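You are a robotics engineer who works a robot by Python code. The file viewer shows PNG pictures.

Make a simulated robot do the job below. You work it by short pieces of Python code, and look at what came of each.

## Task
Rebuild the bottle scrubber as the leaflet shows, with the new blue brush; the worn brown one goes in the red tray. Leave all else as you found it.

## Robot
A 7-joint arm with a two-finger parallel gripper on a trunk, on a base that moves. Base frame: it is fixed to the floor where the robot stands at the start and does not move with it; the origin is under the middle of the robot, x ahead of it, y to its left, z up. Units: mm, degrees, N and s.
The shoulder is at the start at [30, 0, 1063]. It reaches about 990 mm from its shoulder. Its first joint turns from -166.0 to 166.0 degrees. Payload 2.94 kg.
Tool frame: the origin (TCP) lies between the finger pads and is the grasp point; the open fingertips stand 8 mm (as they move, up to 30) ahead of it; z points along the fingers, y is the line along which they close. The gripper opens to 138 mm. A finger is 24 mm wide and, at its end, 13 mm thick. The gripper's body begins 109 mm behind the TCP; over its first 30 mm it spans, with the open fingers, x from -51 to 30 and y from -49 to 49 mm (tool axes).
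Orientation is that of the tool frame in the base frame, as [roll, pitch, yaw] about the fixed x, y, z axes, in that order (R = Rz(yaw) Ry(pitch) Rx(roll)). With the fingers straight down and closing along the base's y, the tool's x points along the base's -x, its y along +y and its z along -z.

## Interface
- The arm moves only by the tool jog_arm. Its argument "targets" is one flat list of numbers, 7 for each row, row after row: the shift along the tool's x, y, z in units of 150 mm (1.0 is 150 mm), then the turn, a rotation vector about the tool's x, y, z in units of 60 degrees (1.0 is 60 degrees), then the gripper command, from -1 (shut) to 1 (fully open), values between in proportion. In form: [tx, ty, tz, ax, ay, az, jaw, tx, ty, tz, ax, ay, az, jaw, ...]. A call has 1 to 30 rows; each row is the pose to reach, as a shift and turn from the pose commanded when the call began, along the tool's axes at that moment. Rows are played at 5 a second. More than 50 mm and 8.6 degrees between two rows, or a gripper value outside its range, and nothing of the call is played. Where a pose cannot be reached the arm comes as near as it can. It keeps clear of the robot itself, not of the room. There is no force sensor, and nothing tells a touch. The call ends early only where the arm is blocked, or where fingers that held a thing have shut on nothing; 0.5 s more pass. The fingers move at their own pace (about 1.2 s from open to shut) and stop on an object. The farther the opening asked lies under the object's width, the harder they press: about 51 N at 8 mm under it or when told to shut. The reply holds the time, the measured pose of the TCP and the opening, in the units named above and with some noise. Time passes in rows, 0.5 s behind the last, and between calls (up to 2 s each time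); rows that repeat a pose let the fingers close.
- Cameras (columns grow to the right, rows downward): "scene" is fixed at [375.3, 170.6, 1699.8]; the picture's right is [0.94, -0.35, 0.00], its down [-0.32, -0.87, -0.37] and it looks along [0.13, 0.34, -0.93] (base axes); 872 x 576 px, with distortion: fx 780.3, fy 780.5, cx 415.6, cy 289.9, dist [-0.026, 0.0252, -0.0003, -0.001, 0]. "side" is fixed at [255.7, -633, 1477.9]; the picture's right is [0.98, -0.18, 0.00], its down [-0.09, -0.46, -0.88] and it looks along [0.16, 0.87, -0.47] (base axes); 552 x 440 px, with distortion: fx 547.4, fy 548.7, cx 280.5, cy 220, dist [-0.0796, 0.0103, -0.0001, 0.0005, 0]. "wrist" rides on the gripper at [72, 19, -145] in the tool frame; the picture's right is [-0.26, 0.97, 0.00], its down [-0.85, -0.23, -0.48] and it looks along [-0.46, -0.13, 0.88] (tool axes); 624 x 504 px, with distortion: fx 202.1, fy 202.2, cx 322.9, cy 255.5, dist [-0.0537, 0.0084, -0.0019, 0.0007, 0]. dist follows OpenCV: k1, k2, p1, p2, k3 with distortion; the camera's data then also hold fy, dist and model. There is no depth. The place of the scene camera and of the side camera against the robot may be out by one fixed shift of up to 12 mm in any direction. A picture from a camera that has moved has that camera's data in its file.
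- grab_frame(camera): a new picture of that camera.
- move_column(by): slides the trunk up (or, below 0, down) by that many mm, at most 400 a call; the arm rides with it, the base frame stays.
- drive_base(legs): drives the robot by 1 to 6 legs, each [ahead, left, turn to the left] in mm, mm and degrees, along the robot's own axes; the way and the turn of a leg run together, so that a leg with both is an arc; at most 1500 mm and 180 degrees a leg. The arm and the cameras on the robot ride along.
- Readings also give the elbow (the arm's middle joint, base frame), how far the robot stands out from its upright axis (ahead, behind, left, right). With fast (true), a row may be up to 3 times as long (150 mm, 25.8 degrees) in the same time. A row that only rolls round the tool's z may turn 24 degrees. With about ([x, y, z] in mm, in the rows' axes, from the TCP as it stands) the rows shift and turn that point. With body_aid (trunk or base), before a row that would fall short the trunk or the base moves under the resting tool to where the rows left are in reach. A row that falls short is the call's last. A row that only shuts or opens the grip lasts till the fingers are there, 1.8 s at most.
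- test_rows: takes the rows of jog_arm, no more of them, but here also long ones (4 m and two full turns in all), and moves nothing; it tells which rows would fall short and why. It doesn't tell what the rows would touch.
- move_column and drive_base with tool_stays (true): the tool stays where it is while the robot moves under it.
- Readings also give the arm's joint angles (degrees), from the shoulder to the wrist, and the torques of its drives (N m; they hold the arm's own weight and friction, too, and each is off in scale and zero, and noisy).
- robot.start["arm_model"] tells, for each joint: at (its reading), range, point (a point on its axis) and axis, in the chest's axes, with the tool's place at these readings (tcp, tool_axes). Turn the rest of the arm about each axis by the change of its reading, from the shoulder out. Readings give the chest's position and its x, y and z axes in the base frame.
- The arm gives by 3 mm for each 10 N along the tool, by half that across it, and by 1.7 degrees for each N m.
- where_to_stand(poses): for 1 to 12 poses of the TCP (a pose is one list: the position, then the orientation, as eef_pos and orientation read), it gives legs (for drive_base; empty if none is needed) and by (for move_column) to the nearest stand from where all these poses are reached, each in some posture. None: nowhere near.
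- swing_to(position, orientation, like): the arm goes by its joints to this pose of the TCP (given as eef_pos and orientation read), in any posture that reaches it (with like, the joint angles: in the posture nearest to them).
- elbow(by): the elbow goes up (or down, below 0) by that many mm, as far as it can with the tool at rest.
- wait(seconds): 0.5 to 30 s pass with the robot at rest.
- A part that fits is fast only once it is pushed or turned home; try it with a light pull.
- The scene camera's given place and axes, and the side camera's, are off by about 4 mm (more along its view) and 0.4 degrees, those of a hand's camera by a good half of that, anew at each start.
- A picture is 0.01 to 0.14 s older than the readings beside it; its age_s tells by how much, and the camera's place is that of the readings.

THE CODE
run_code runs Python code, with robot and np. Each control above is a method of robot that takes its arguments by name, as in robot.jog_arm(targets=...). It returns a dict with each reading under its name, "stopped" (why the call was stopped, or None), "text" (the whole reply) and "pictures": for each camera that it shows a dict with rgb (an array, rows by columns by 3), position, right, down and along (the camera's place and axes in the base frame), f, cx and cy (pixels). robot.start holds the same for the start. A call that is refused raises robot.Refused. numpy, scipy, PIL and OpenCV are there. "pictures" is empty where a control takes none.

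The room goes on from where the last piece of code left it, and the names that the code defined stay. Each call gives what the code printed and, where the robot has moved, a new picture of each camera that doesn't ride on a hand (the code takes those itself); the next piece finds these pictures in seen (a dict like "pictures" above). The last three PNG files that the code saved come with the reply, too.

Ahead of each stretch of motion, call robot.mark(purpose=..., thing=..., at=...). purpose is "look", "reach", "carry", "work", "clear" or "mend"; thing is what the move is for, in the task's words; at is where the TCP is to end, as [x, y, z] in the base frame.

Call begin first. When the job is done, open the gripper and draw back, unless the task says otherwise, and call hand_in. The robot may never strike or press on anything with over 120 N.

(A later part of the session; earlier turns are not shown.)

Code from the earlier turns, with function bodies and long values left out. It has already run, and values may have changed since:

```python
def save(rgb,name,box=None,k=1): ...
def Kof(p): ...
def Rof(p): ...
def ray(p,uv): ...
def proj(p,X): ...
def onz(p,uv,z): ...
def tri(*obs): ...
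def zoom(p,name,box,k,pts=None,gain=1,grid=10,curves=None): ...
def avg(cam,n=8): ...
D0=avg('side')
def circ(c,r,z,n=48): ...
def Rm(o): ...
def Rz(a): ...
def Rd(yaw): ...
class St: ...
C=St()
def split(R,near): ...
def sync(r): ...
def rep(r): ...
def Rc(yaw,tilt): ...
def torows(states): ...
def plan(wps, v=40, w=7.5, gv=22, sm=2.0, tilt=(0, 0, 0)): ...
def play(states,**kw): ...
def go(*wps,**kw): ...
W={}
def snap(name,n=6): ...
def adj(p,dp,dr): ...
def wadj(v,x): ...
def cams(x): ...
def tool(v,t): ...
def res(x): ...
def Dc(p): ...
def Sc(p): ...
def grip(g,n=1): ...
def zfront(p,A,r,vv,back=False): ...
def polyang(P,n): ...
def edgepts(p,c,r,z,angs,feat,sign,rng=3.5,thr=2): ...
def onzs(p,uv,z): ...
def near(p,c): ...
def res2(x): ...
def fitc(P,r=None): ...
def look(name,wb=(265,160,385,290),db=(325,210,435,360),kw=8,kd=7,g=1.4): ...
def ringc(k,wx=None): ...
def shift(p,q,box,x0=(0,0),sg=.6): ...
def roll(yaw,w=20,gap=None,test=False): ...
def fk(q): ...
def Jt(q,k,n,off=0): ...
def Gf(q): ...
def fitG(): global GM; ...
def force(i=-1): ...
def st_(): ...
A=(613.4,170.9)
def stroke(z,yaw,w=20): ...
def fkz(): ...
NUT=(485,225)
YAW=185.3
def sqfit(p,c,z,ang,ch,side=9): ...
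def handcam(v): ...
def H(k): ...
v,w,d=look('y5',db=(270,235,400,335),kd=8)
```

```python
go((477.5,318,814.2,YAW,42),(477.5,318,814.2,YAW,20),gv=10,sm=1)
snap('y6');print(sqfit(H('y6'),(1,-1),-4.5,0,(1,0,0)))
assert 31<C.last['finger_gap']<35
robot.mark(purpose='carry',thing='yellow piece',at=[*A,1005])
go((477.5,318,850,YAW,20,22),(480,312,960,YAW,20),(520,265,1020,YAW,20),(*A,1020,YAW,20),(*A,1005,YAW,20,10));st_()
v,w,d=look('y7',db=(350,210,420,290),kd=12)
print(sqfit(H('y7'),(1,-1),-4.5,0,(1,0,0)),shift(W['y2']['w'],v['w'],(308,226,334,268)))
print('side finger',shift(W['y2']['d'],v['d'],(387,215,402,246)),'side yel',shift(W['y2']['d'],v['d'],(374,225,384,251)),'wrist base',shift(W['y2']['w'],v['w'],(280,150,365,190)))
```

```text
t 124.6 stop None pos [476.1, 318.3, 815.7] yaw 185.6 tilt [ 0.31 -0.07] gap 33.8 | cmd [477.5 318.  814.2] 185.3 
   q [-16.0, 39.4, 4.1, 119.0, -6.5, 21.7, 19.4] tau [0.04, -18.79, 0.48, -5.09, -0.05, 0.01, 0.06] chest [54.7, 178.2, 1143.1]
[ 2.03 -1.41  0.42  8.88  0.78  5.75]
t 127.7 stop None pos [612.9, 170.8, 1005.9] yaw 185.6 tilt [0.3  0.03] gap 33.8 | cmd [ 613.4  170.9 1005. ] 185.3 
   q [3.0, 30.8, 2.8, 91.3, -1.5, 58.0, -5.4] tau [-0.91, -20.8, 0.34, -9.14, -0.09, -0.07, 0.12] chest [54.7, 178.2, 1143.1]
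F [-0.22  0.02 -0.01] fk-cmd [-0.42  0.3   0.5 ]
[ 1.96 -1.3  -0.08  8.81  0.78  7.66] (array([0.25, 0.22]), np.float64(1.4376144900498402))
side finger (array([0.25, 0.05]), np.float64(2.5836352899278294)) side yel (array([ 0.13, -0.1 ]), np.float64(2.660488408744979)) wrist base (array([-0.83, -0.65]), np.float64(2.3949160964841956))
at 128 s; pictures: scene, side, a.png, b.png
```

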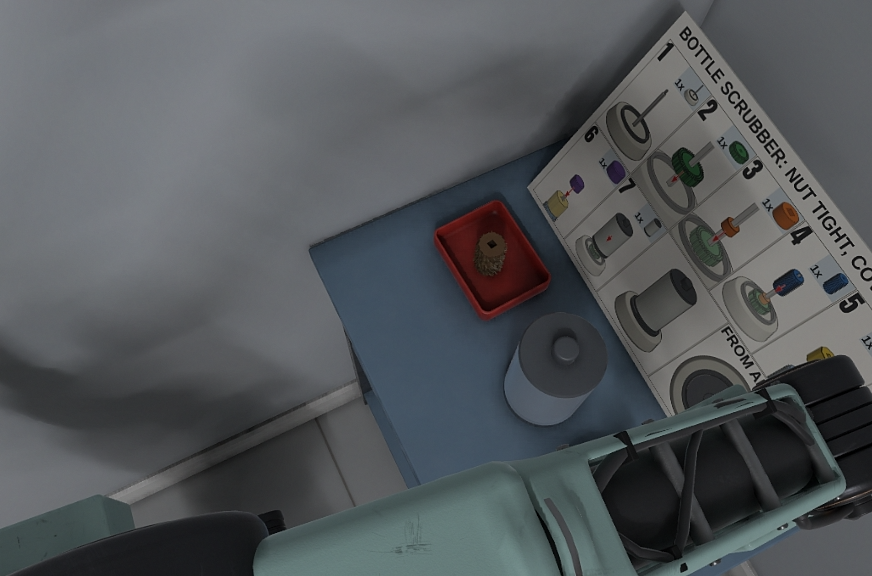

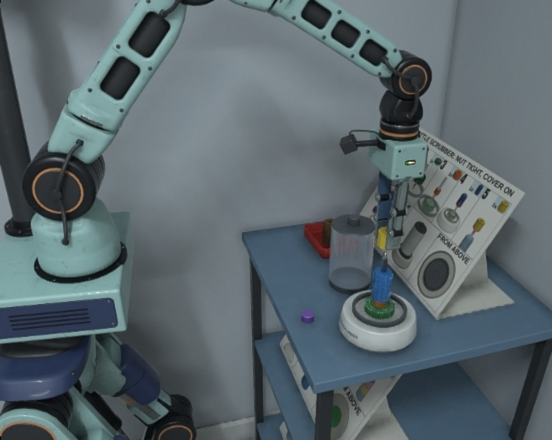

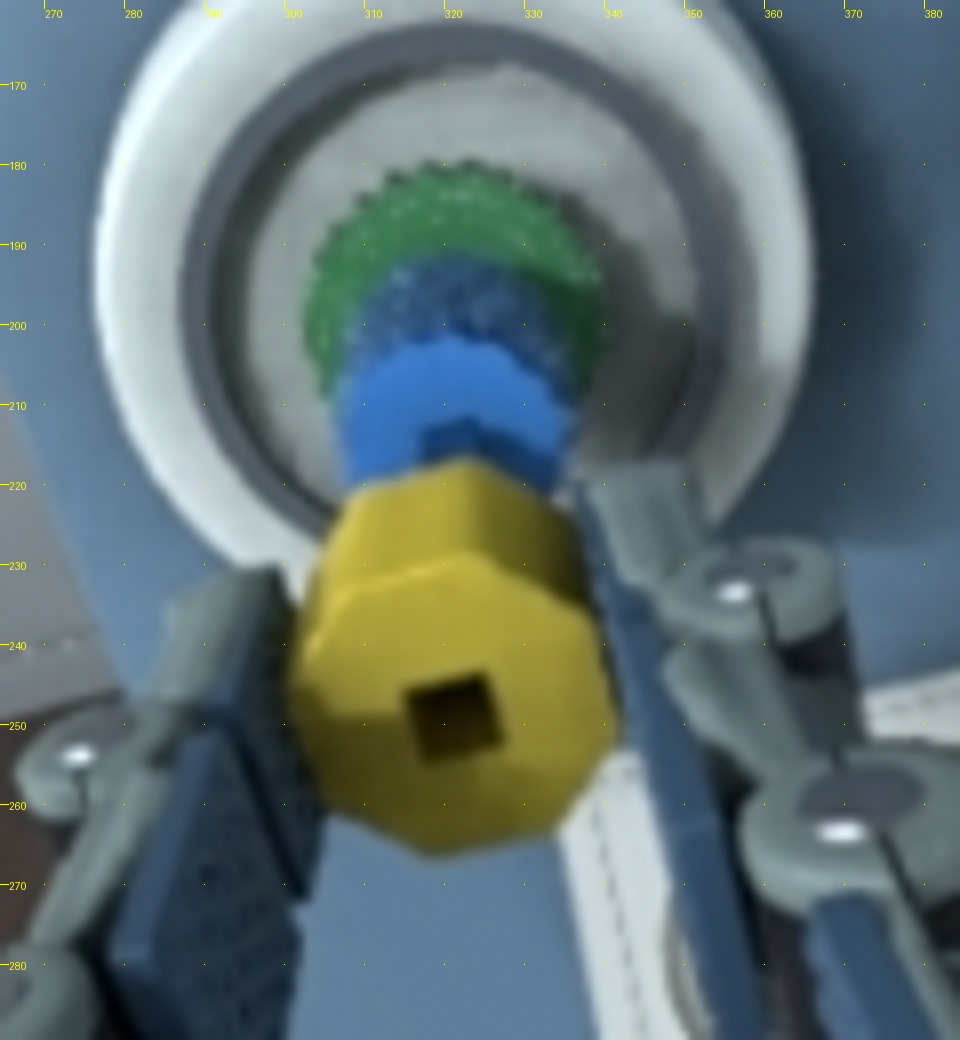

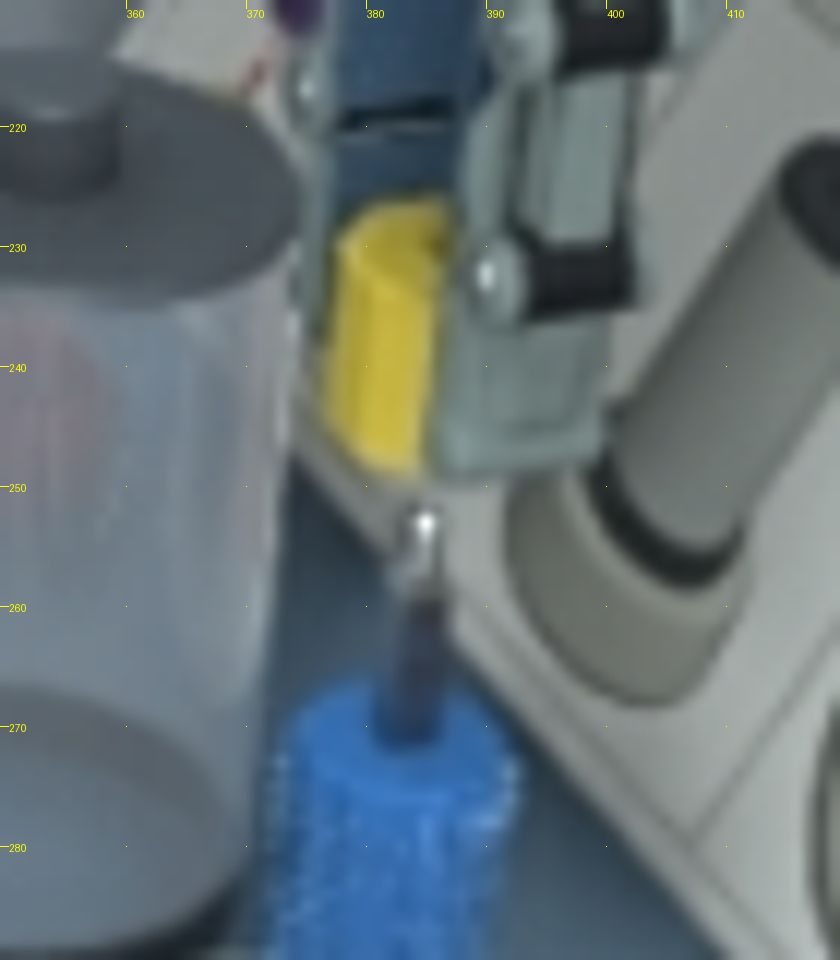

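```python
robot.mark(purpose='work',thing='yellow piece',at=[*A,948.5])
go((613.25,170.75,973,YAW,20),v=6);st_()
if force()[2]<4:
    go((*A,955,YAW,20,8),(*A,948.5,YAW,20,4));st_()
v,w,d=look('y8',db=(350,220,420,310),kd=11)
print('stud',shift(W['y1']['w'],v['w'],(314,244,327,260)),'side yel',shift(W['y1']['d'],v['d'],(372,250,384,272)))
```

```text
t 129.6 stop None pos [611.8, 171.0, 972.9] yaw 185.6 tilt [ 0.31 -0.07] gap 33.8 | cmd [613.25 170.75 973.  ] 185.3 
   q [2.9, 33.2, 2.7, 93.1, -1.6, 53.8, -5.3] tau [-0.27, -20.25, 0.28, -8.74, -0.07, -0.04, 0.11] chest [54.7, 178.2, 1143.1]
F [-0.16  0.13  0.9 ] fk-cmd [-0.56  0.87  0.67]
t 131.0 stop None pos [613.6, 171.7, 949.3] yaw 185.6 tilt [ 0.31 -0.07] gap 33.8 | cmd [613.4 170.9 948.5] 185.3 
   q [2.8, 35.3, 2.6, 94.0, -1.7, 50.8, -5.3] tau [0.02, -20.56, 0.2, -7.91, -0.08, -0.07, 0.1] chest [54.6, 178.2, 1143.1]
F [-0.2   0.26  1.67] fk-cmd [-0.31  0.95  1.13]
stud (array([-0.27,  0.43]), np.float64(4.629268462268429)) side yel (array([-0.09, -0.16]), np.float64(3.182672171829677))
at 131 s; pictures: scene, side, a.png, b.png
```

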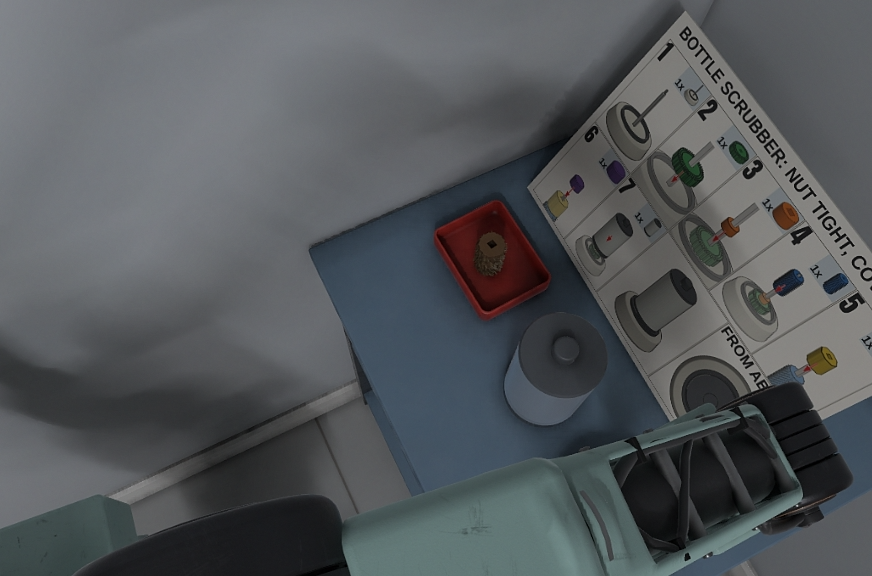

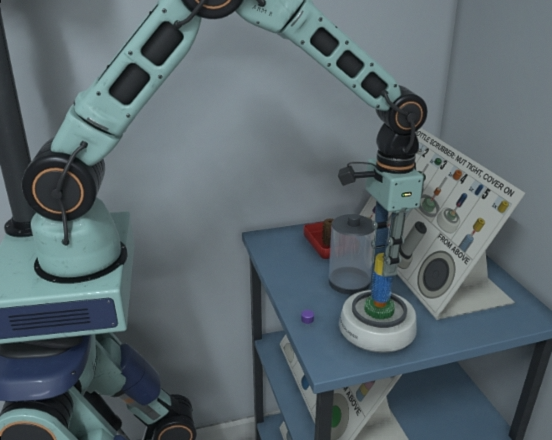

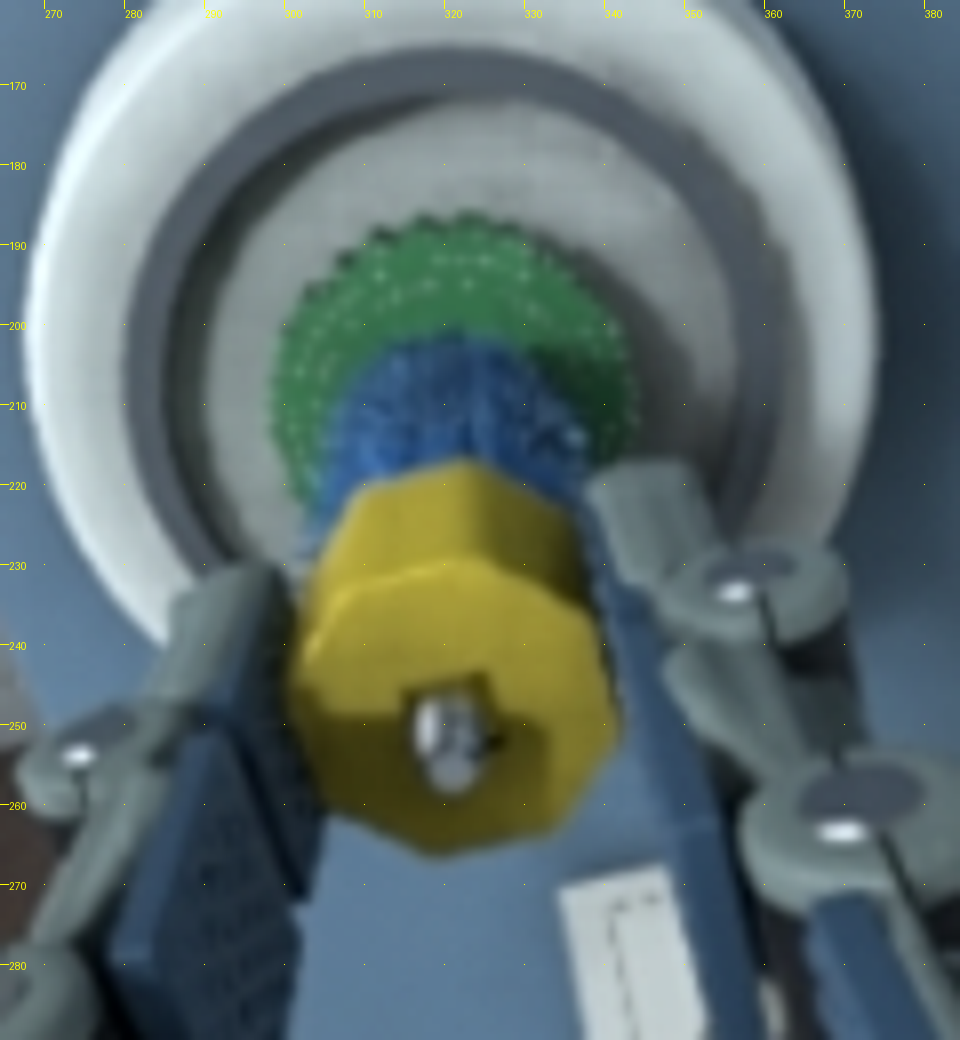

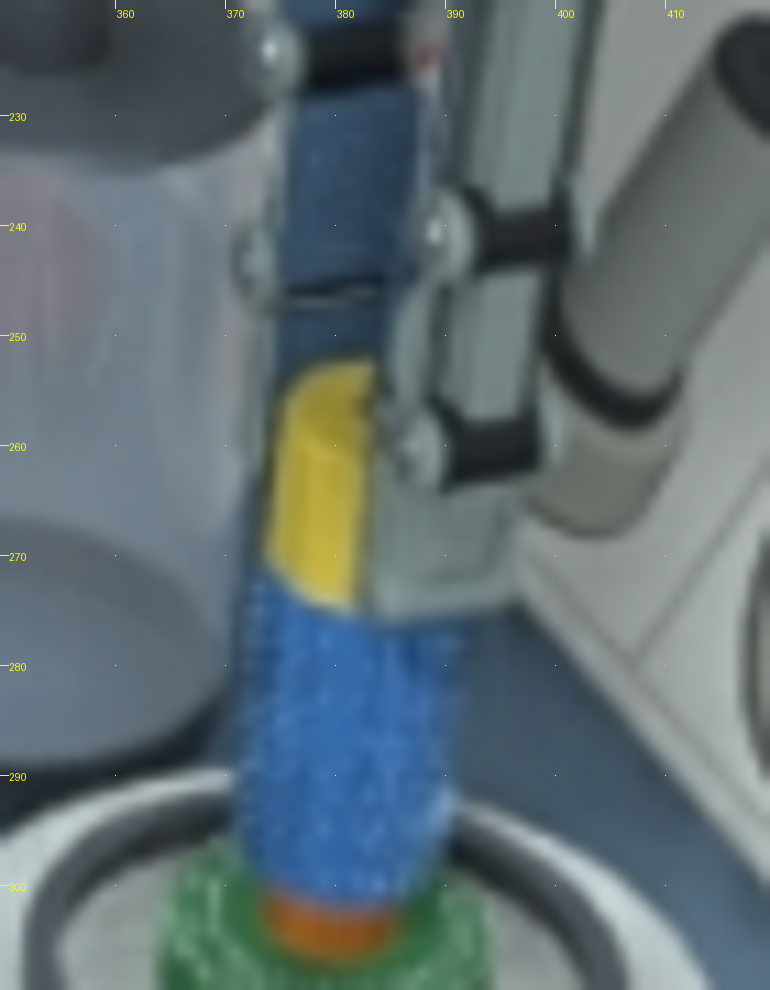

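```python
robot.mark(purpose='clear',thing='yellow piece',at=[*A,1008])
grip(50)
robot.mark(purpose='reach',thing='nut',at=[*NUT,812])
go((*A,985,YAW,50,20),(*A,1010,195,50),(520,210,1010,228,48),(*NUT,950,248,46),(*NUT,845,275,44),(*NUT,812,275,44,15),w=8.2);st_()
v,w,d=look('p3',db=(290,235,420,335),kd=8)
print('nut vs held',shift(W['p1']['w'],v['w'],(311,222,331,258)),shift(W['p2']['w'],v['w'],(304,218,338,258)))
print('yellow vs before',shift(W['p0']['d'],v['d'],(372,249,396,270)),shift(W['p0']['s'],v['s'],(630,482,666,520)))
```

```text
t 131.5 stop None pos [612.7, 171.8, 948.6] yaw 185.6 tilt [ 0.31 -0.07] gap 49.9 | cmd [613.4 170.9 948.5] 185.3 
   q [2.8, 35.4, 2.6, 94.1, -1.7, 50.6, -5.3] tau [-0.27, -21.65, 0.28, -8.75, -0.04, 0.02, 0.11] chest [54.6, 178.2, 1143.1]
t 135.3 stop None pos [483.7, 224.0, 812.1] yaw 275.1 tilt [-0.09 -0.11] gap 43.9 | cmd [485. 225. 812.] 275.0 
   q [5.0, 39.5, 13.3, 121.8, -24.2, 21.2, -67.1] tau [-0.47, -18.85, 1.08, -4.28, -0.14, -0.09, 0.11] chest [54.7, 178.2, 1143.1]
F [-0.57  0.61 -1.15] fk-cmd [-1.76 -0.3   0.02]
nut vs held (array([-0.55,  0.97]), np.float64(6.882381255448478)) (array([-0.71,  0.76]), np.float64(2.231970536685628))
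yellow vs before (array([-0.01, -0.03]), np.float64(0.8339624885204578)) (array([-0.07, -0.18]), np.float64(2.0306674520695056))
at 135 s; pictures: scene, side, a.png, b.png
```

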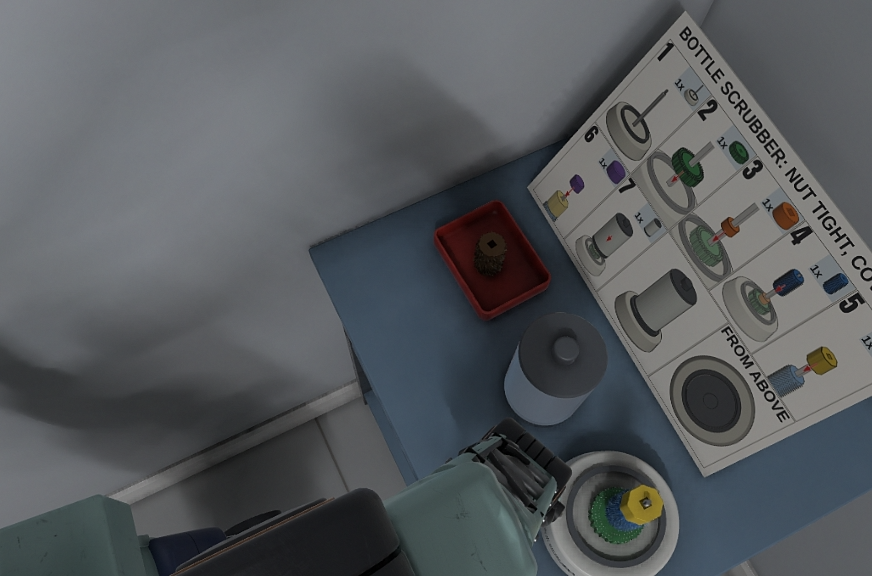

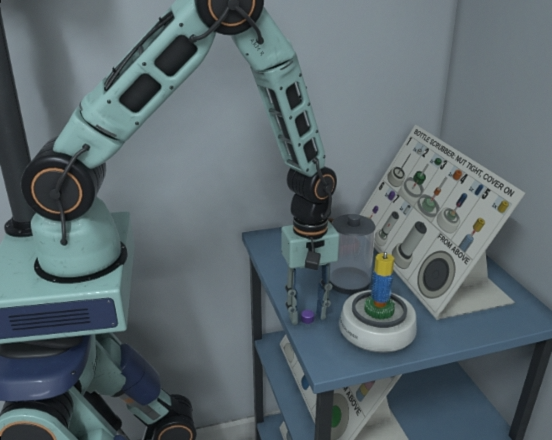

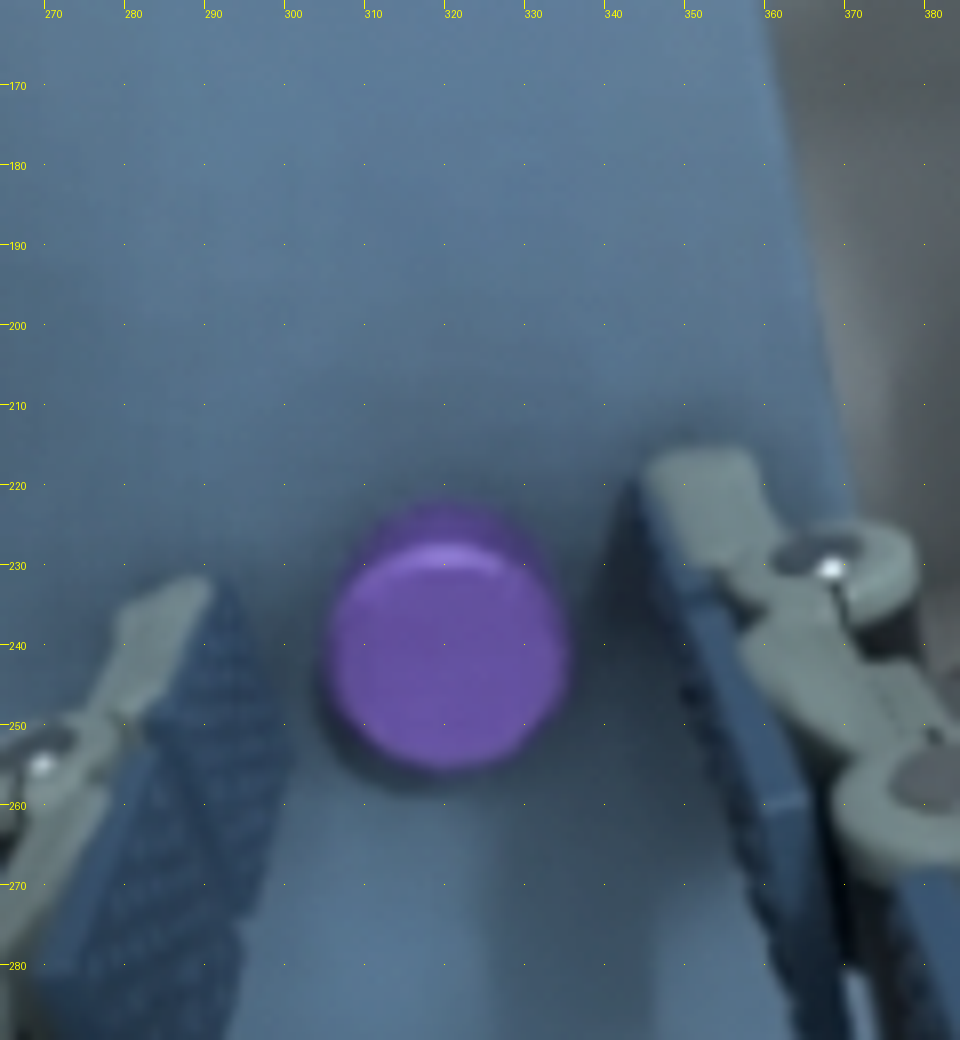

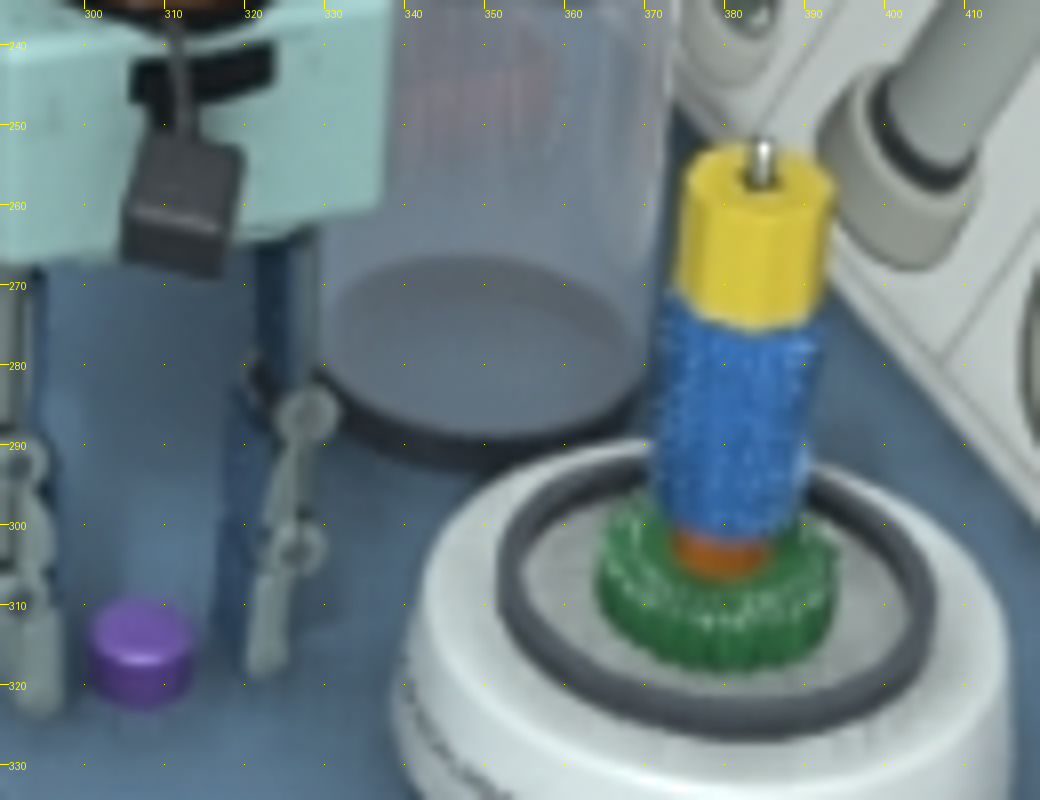

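```python
N2=(485.5,225.6)
go((*N2,812.4,275,36),(*N2,812.4,275,13),gv=10,sm=1)
v=snap('p4');print('nut vs held',shift(W['p1']['w'],v['w'],(311,222,331,258)))
assert 24<C.last['finger_gap']<28
robot.mark(purpose='carry',thing='nut',at=[*A,995])
go((*N2,845,277,13,22),(*N2,950,296,13),(510,215,1012,312,13),(*A,1012,342,13,32),(*A,995,350,13,10));st_()
v,w,d=look('p5',db=(350,210,420,280),kd=12)
print('nut in hand',shift(W['e1650']['w'],v['w'],(311,226,331,258)))
print('finger',shift(W['e1650']['d'],v['d'],(383,219,396,254),x0=(.4,-5)),'expected',proj(d,[613.4-4,170.9-25,975])-proj(d,[613.4-4,170.9-25,964.4]))
h=H('p5');print('base',shift(W['e1650']['w'],v['w'],(298,180,345,214),x0=(0,-1.5)),'expected',proj(h,[1.3,-1.3,843-995])-proj(h,[1.3,-1.3,843-984.4]))
```

```text
t 137.3 stop None pos [483.9, 225.6, 812.0] yaw 275.2 tilt [-0.19 -0.12] gap 25.7 | cmd [485.5 225.6 812.4] 275.0 
   q [4.9, 39.6, 13.3, 121.5, -24.2, 21.3, -67.1] tau [-0.01, -18.11, 1.15, -4.54, -0.09, -0.01, 0.07] chest [54.7, 178.2, 1143.1]
nut vs held (array([ 0.02, -0.17]), np.float64(1.1762461205062056))
t 140.4 stop None pos [613.0, 171.3, 996.4] yaw 349.9 tilt [-0.06  0.21] gap 25.7 | cmd [613.4 170.9 995. ] 350.0 
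   q [28.5, 37.5, 39.8, 91.6, -26.6, 61.0, -151.2] tau [0.08, -20.27, 2.97, -8.61, -0.01, -0.11, 0.1] chest [54.7, 178.2, 1143.1]
F [-0.44  0.56  1.24] fk-cmd [-0.21  0.66  0.52]
nut in hand (array([-0.05, -0.15]), np.float64(1.7086682042429289))
finger (array([ 0.55, -5.13]), np.float64(2.2989370515370195)) expected [ 0.55 -5.09]
base (array([-0.37, -1.68]), np.float64(14.979386286932298)) expected [ 0.01 -1.86]
at 140 s; pictures: scene, side, a.png, b.png
```

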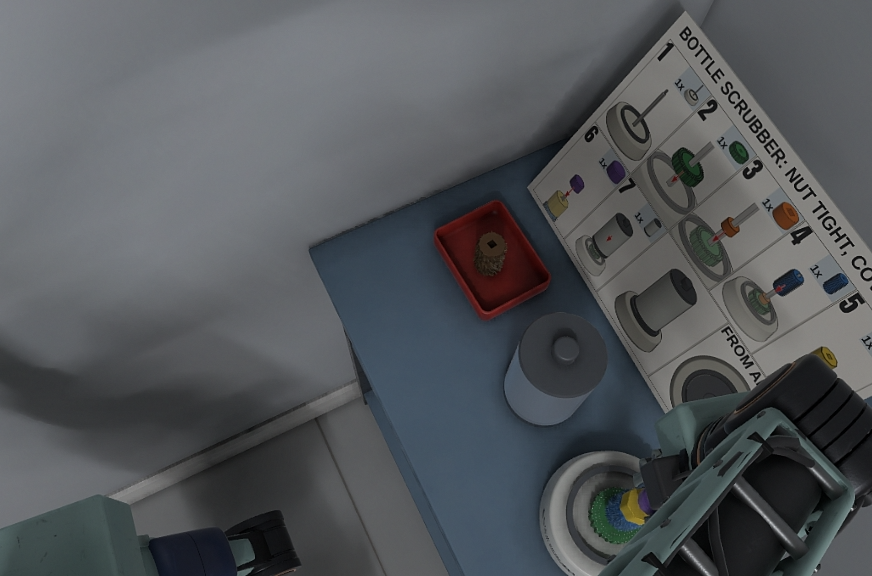

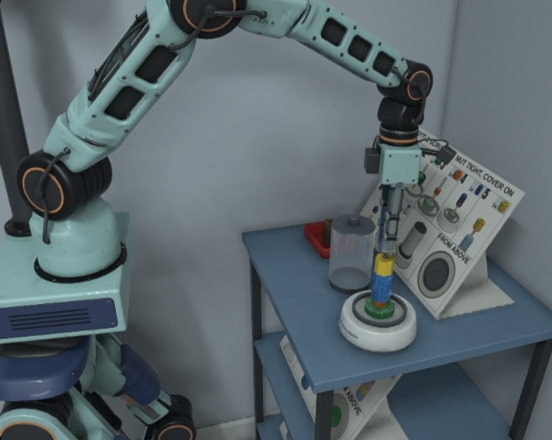

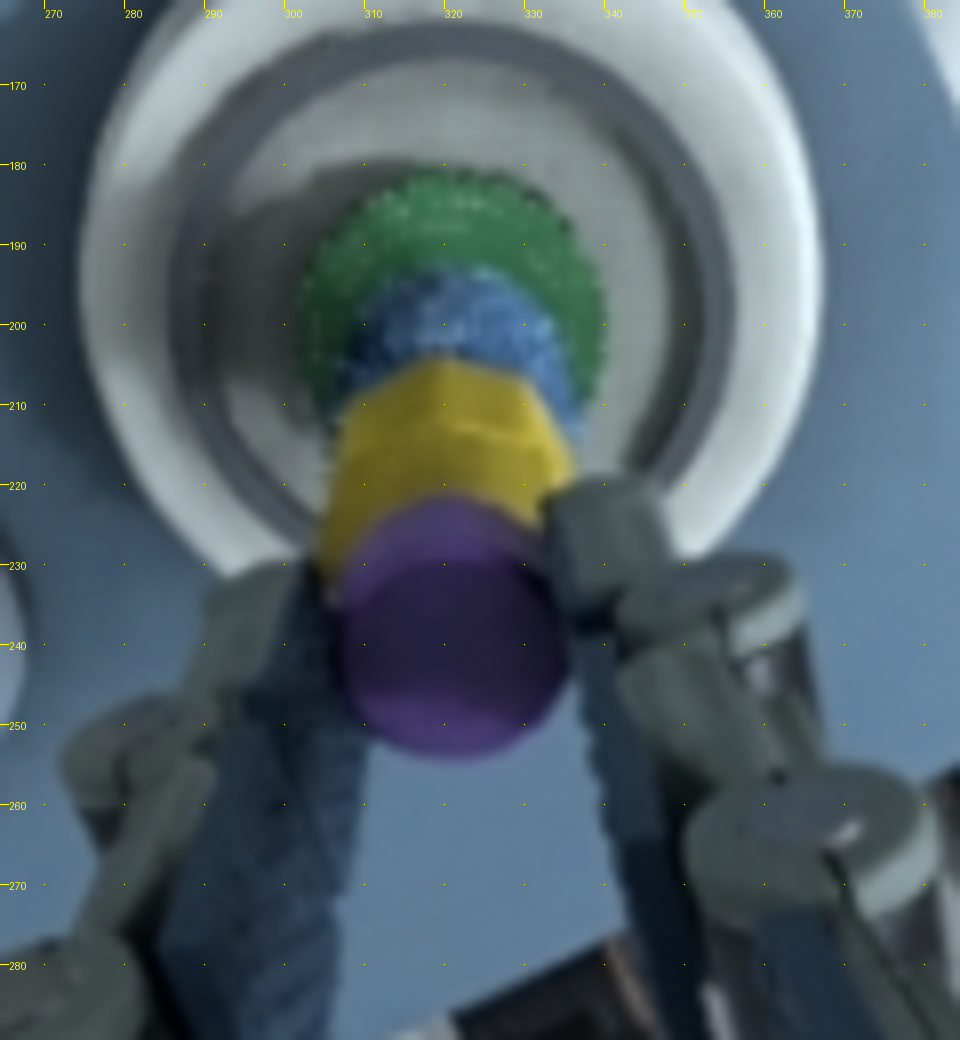

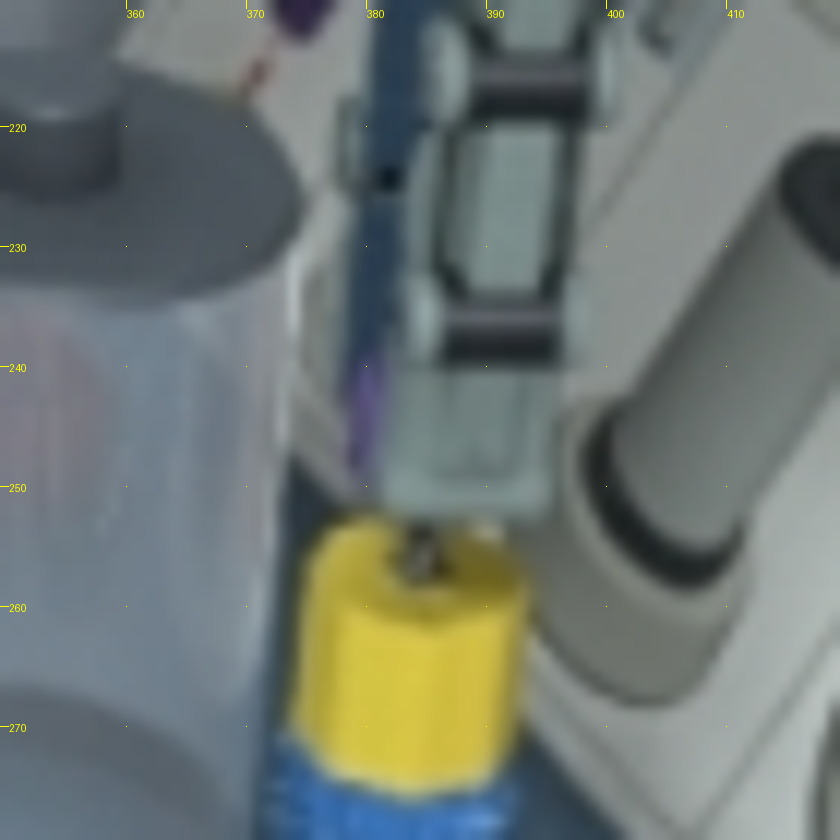

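```python
robot.mark(purpose='work',thing='nut',at=[*A,979.5])
go((*A,979.7,350,13),v=4);st_()
v,w,d=look('p6',db=(350,220,420,290),kd=12)
print('nut in hand',shift(W['e1650']['w'],v['w'],(311,226,331,258)))
print('finger vs free',shift(W['e1650']['d'],v['d'],(383,219,396,254),x0=(0,1.5)),'vs n4',shift(W['n4']['d'],v['d'],(382,222,396,258),x0=(0,-2)))
```

```text
t 141.8 stop None pos [611.7, 171.8, 982.5] yaw 350.3 tilt [0.02 0.1 ] gap 25.7 | cmd [613.4 170.9 979.7] 350.0 
   q [28.3, 38.5, 39.4, 92.5, -27.4, 59.2, -151.0] tau [0.07, -17.13, 2.49, -7.08, -0.02, -0.36, 0.03] chest [54.3, 178.2, 1143.2]
F [-1.25  0.27  7.62] fk-cmd [-0.37  1.35  2.07]
nut in hand (array([-0.09, -0.19]), np.float64(1.1676421939502943))
finger vs free (array([-0.45,  1.46]), np.float64(2.743918601603177)) vs n4 (array([ 0.12, -1.87]), np.float64(1.8187429801501056))
at 142 s; pictures: scene, side, a.png, b.png
```

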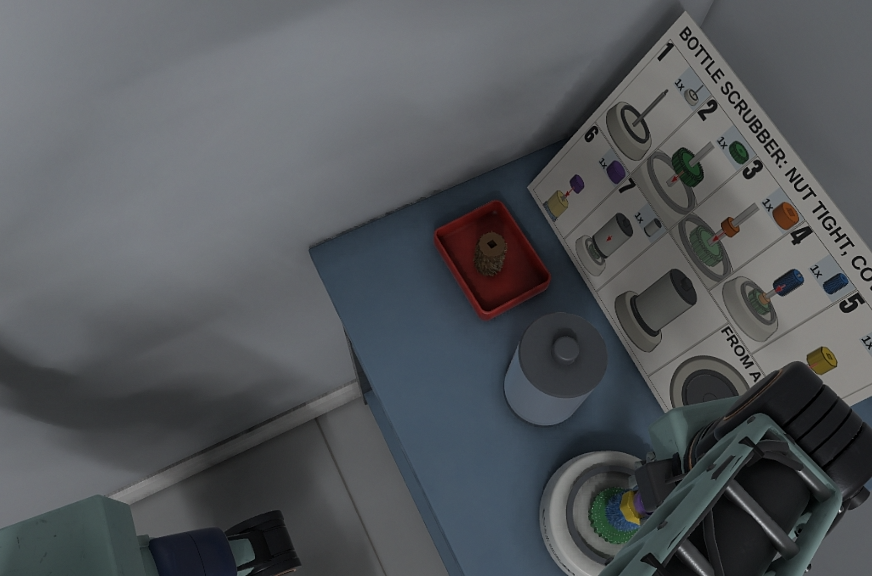

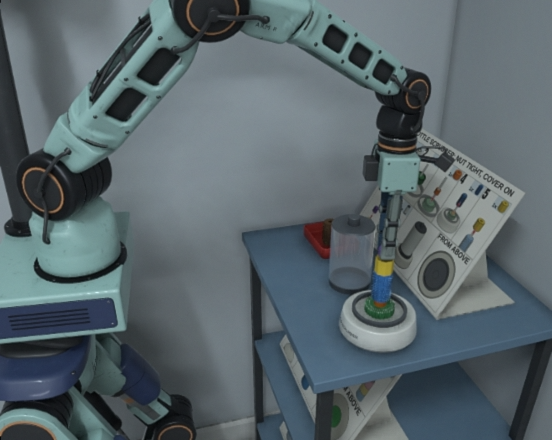

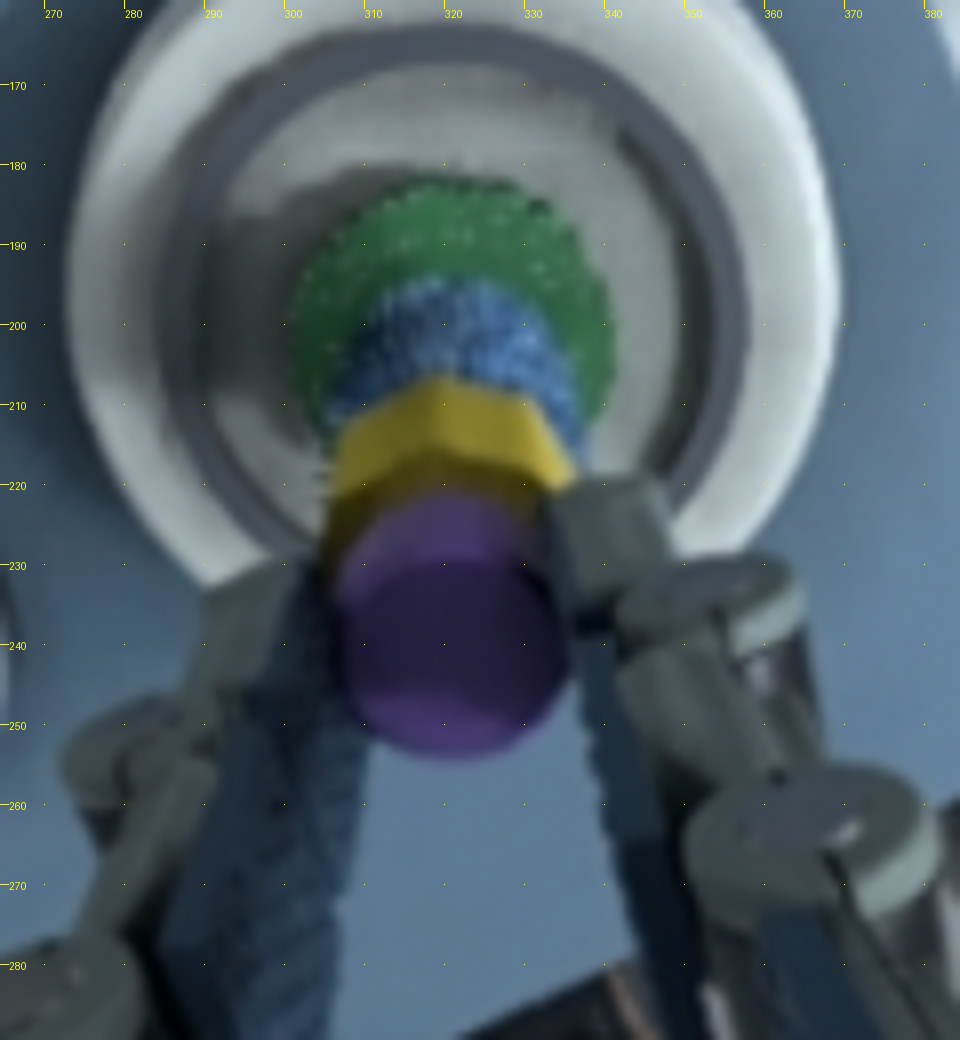

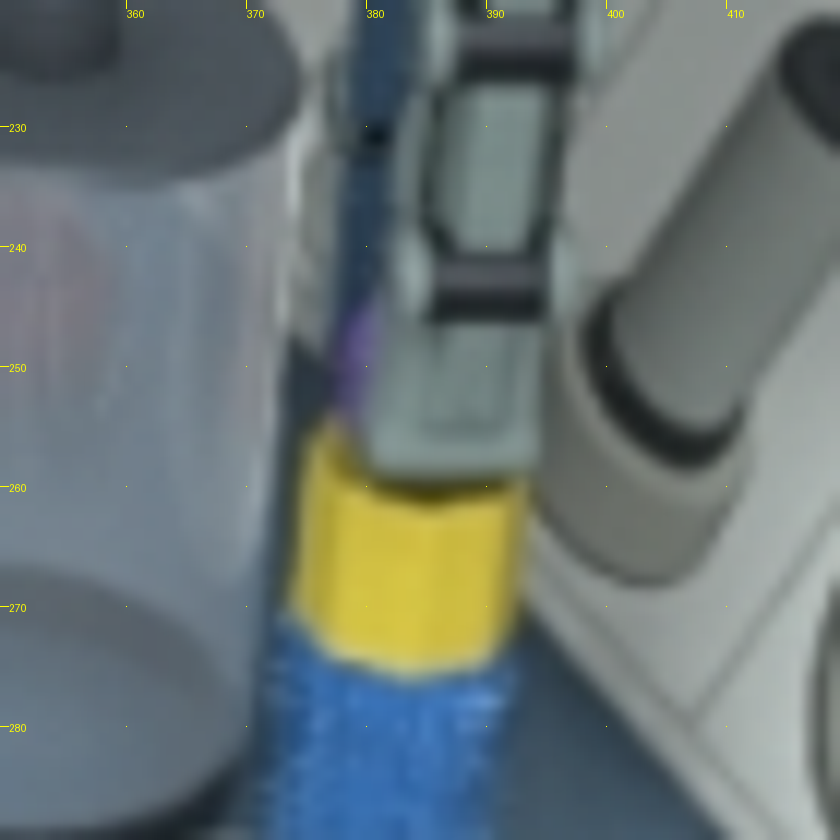

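```python
stroke(979.3,20);st_();TT=330
v,w,d=look('t330',db=(350,220,420,290),kd=12)
def nuth(v): 
    print('nut vs tight',shift(W['n1']['d'],v['d'],(376,243,386,256),x0=(0,-.5))[0],'base',shift(D0,v['d'],(335,328,420,355)),'label',shift(D0,v['d'],(343,328,361,341))[0])
nuth(v)
for k in['n7','n11','n15','g1320']: nuth(W[k])
```

```text
t 146.0 stop None pos [611.8, 172.1, 981.5] yaw 20.2 tilt [0. 0.] gap 25.7 | cmd [613.4 170.9 979.3] 20.0 
   q [-24.1, 37.0, -35.2, 93.0, 24.2, 57.7, 141.0] tau [0.11, -17.77, -1.81, -7.1, 0.0, -0.2, 0.12] chest [54.3, 178.3, 1143.1]
F [-0.76 -0.44  6.69] fk-cmd [-1.13  0.45  1.82]
nut vs tight [ 0.06 -1.34] base (array([-0.  ,  0.03]), np.float64(0.8534324918892836)) label [0.01 0.06]
nut vs tight [-0.01 -0.26] base (array([0.  , 0.01]), np.float64(0.5686474756020654)) label [0.01 0.01]
nut vs tight [ 0.05 -0.71] base (array([0.  , 0.01]), np.float64(0.6000656943541157)) label [0.01 0.02]
nut vs tight [ 0.29 -1.14] base (array([-0.01,  0.03]), np.float64(0.7327324872451486)) label [0.02 0.07]
nut vs tight [ 0.14 -1.62] base (array([-0.01,  0.03]), np.float64(0.7677526646004961)) label [0.02 0.06]
at 146 s; pictures: scene, side, a.png, b.png
```

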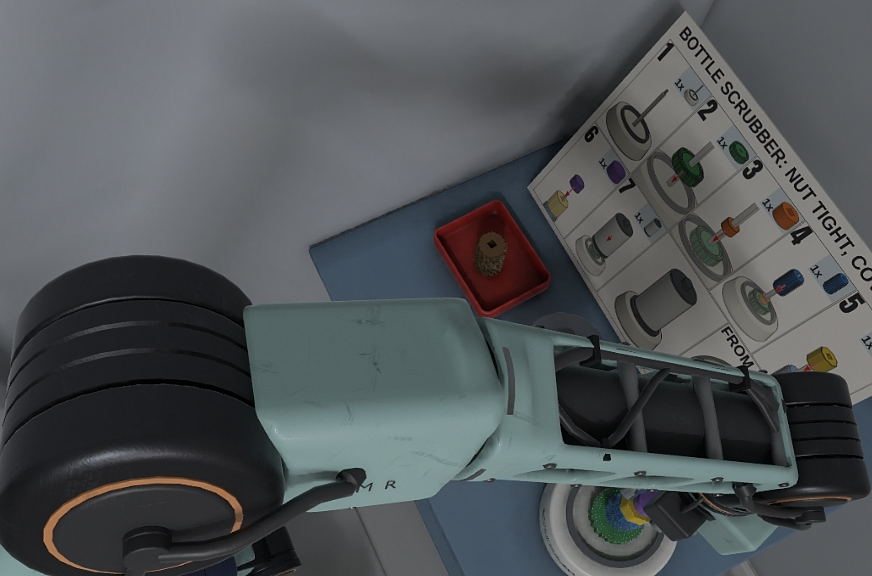

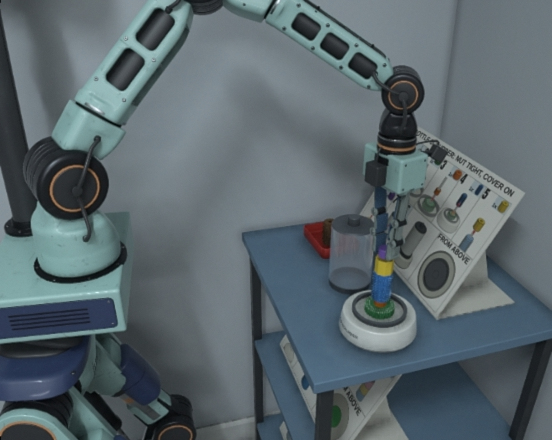

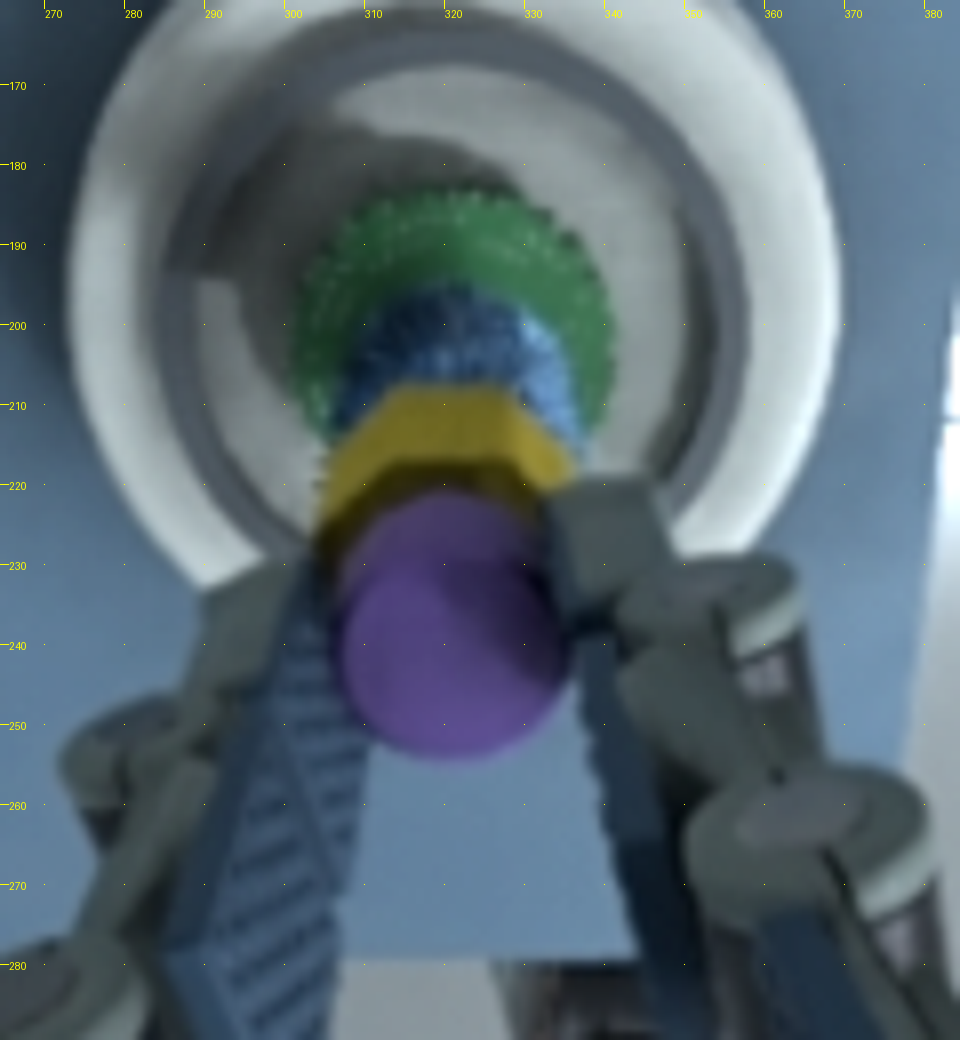

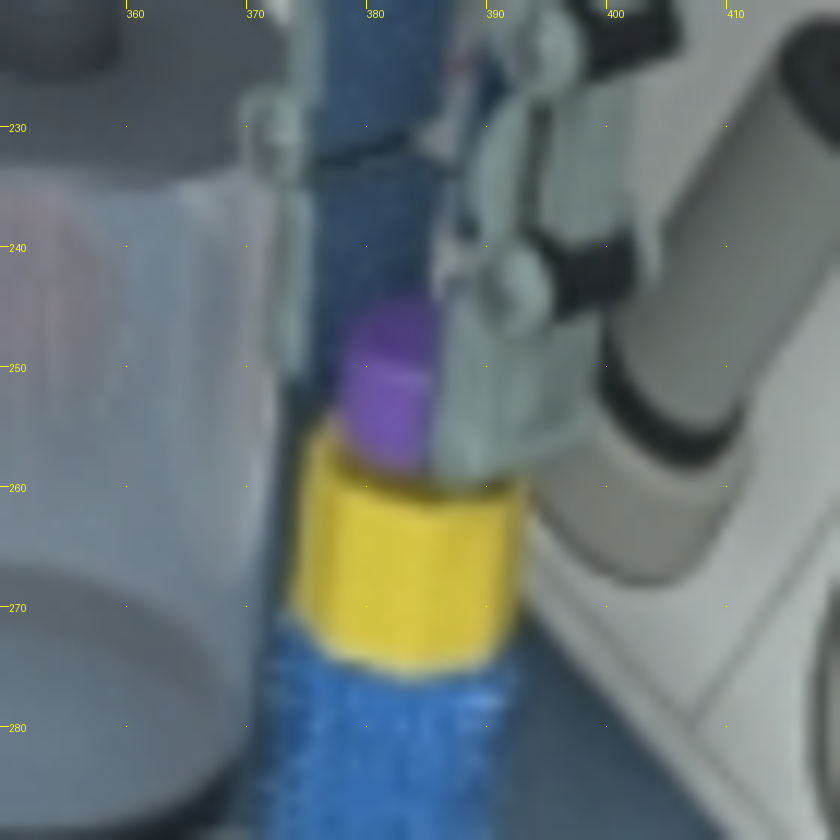

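```python
for zg in(980.5,979.6):
    robot.mark(purpose='work',thing='nut',at=[*A,zg-1.2])
    go((*A,zg,20,40),gv=14,sm=1);roll(350,w=23);grip(13)
    stroke(zg-1.2,20);st_();TT+=330
    v,w,d=look('t%d'%TT,db=(350,220,420,290),kd=12);nuth(v)
    if abs(C.last['joint torques'][6]-.08)>.15: break
```

```text
t 147.1 stop None pos [613.1, 170.7, 979.7] yaw 20.1 tilt [-0.07  0.19] gap 39.7 | cmd [613.4 170.9 980.5] 20.0 
   q [-24.0, 37.2, -35.1, 92.8, 24.2, 58.0, 141.1] tau [-0.14, -20.45, -2.17, -8.63, -0.06, 0.01, 0.12] chest [54.7, 178.2, 1143.1]
t 150.7 stop None pos [613.3, 172.3, 981.5] yaw 350.5 tilt [-0.3   0.05] gap 39.7 | cmd [613.4 170.9 980.5] 350.0 
   q [28.6, 38.8, 40.0, 92.6, -28.4, 59.2, -150.5] tau [-0.4, -19.93, 2.56, -8.02, -0.03, -0.09, 0.11] chest [54.6, 178.2, 1143.4]
t 151.7 stop None pos [612.9, 172.3, 980.4] yaw 349.8 tilt [-0.2   0.04] gap 25.5 | cmd [613.4 170.9 980.5] 350.0 
   q [28.6, 38.7, 39.9, 92.8, -28.1, 59.0, -150.0] tau [0.2, -20.48, 2.88, -9.24, -0.17, -0.41, 0.06] chest [54.5, 178.2, 1143.4]
t 155.9 stop None pos [612.8, 170.3, 979.7] yaw 20.2 tilt [-0.02 -0.22] gap 25.5 | cmd [613.4 170.9 979.3] 20.0 
   q [-23.7, 36.9, -34.5, 93.1, 23.9, 57.3, 141.2] tau [-0.31, -20.04, -2.15, -9.01, 0.05, -0.11, 0.1] chest [54.6, 178.2, 1143.4]
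F [-0.6  -0.87  1.17] fk-cmd [-0.68  1.26  0.53]
nut vs tight [ 0.02 -0.61] base (array([-0.  ,  0.04]), np.float64(0.8552491971232734)) label [0.02 0.06]
t 157.0 stop None pos [613.3, 170.4, 981.1] yaw 20.1 tilt [-0.07  0.19] gap 40.2 | cmd [613.4 170.9 979.6] 20.0 
   q [-23.5, 37.3, -34.5, 92.5, 23.8, 58.0, 141.4] tau [-0.36, -20.66, -1.8, -8.53, 0.0, -0.11, 0.07] chest [54.7, 178.2, 1143.4]
t 160.8 stop None pos [614.0, 171.6, 980.6] yaw 350.2 tilt [0.02 0.1 ] gap 40.2 | cmd [613.4 170.9 979.6] 350.0 
   q [28.3, 38.5, 39.2, 92.9, -27.5, 58.7, -150.8] tau [-0.64, -19.94, 2.45, -8.11, -0.1, -0.13, 0.12] chest [54.7, 178.3, 1143.4]
t 161.8 stop None pos [614.2, 171.8, 980.7] yaw 350.2 tilt [0.12 0.08] gap 25.8 | cmd [613.4 170.9 979.6] 350.0 
   q [28.3, 38.5, 39.2, 92.8, -27.4, 58.7, -150.8] tau [0.66, -20.02, 2.36, -8.28, -0.15, 0.08, 0.11] chest [54.7, 178.3, 1143.4]
t 166.0 stop None pos [611.6, 171.0, 979.7] yaw 19.9 tilt [-0.06 -0.13] gap 25.8 | cmd [613.4 170.9 978.4] 20.0 
   q [-24.3, 37.4, -35.4, 93.0, 24.5, 57.4, 141.1] tau [0.19, -19.92, -1.99, -9.34, 0.15, 0.12, 0.11] chest [54.6, 178.2, 1143.4]
F [-0.05 -1.34  0.55] fk-cmd [-0.29  0.72 -0.15]
nut vs tight [ 0.05 -0.45] base (array([-0.  ,  0.04]), np.float64(0.8496841087767844)) label [0.02 0.06]
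at 166 s; pictures: scene, side, a.png, b.png
```

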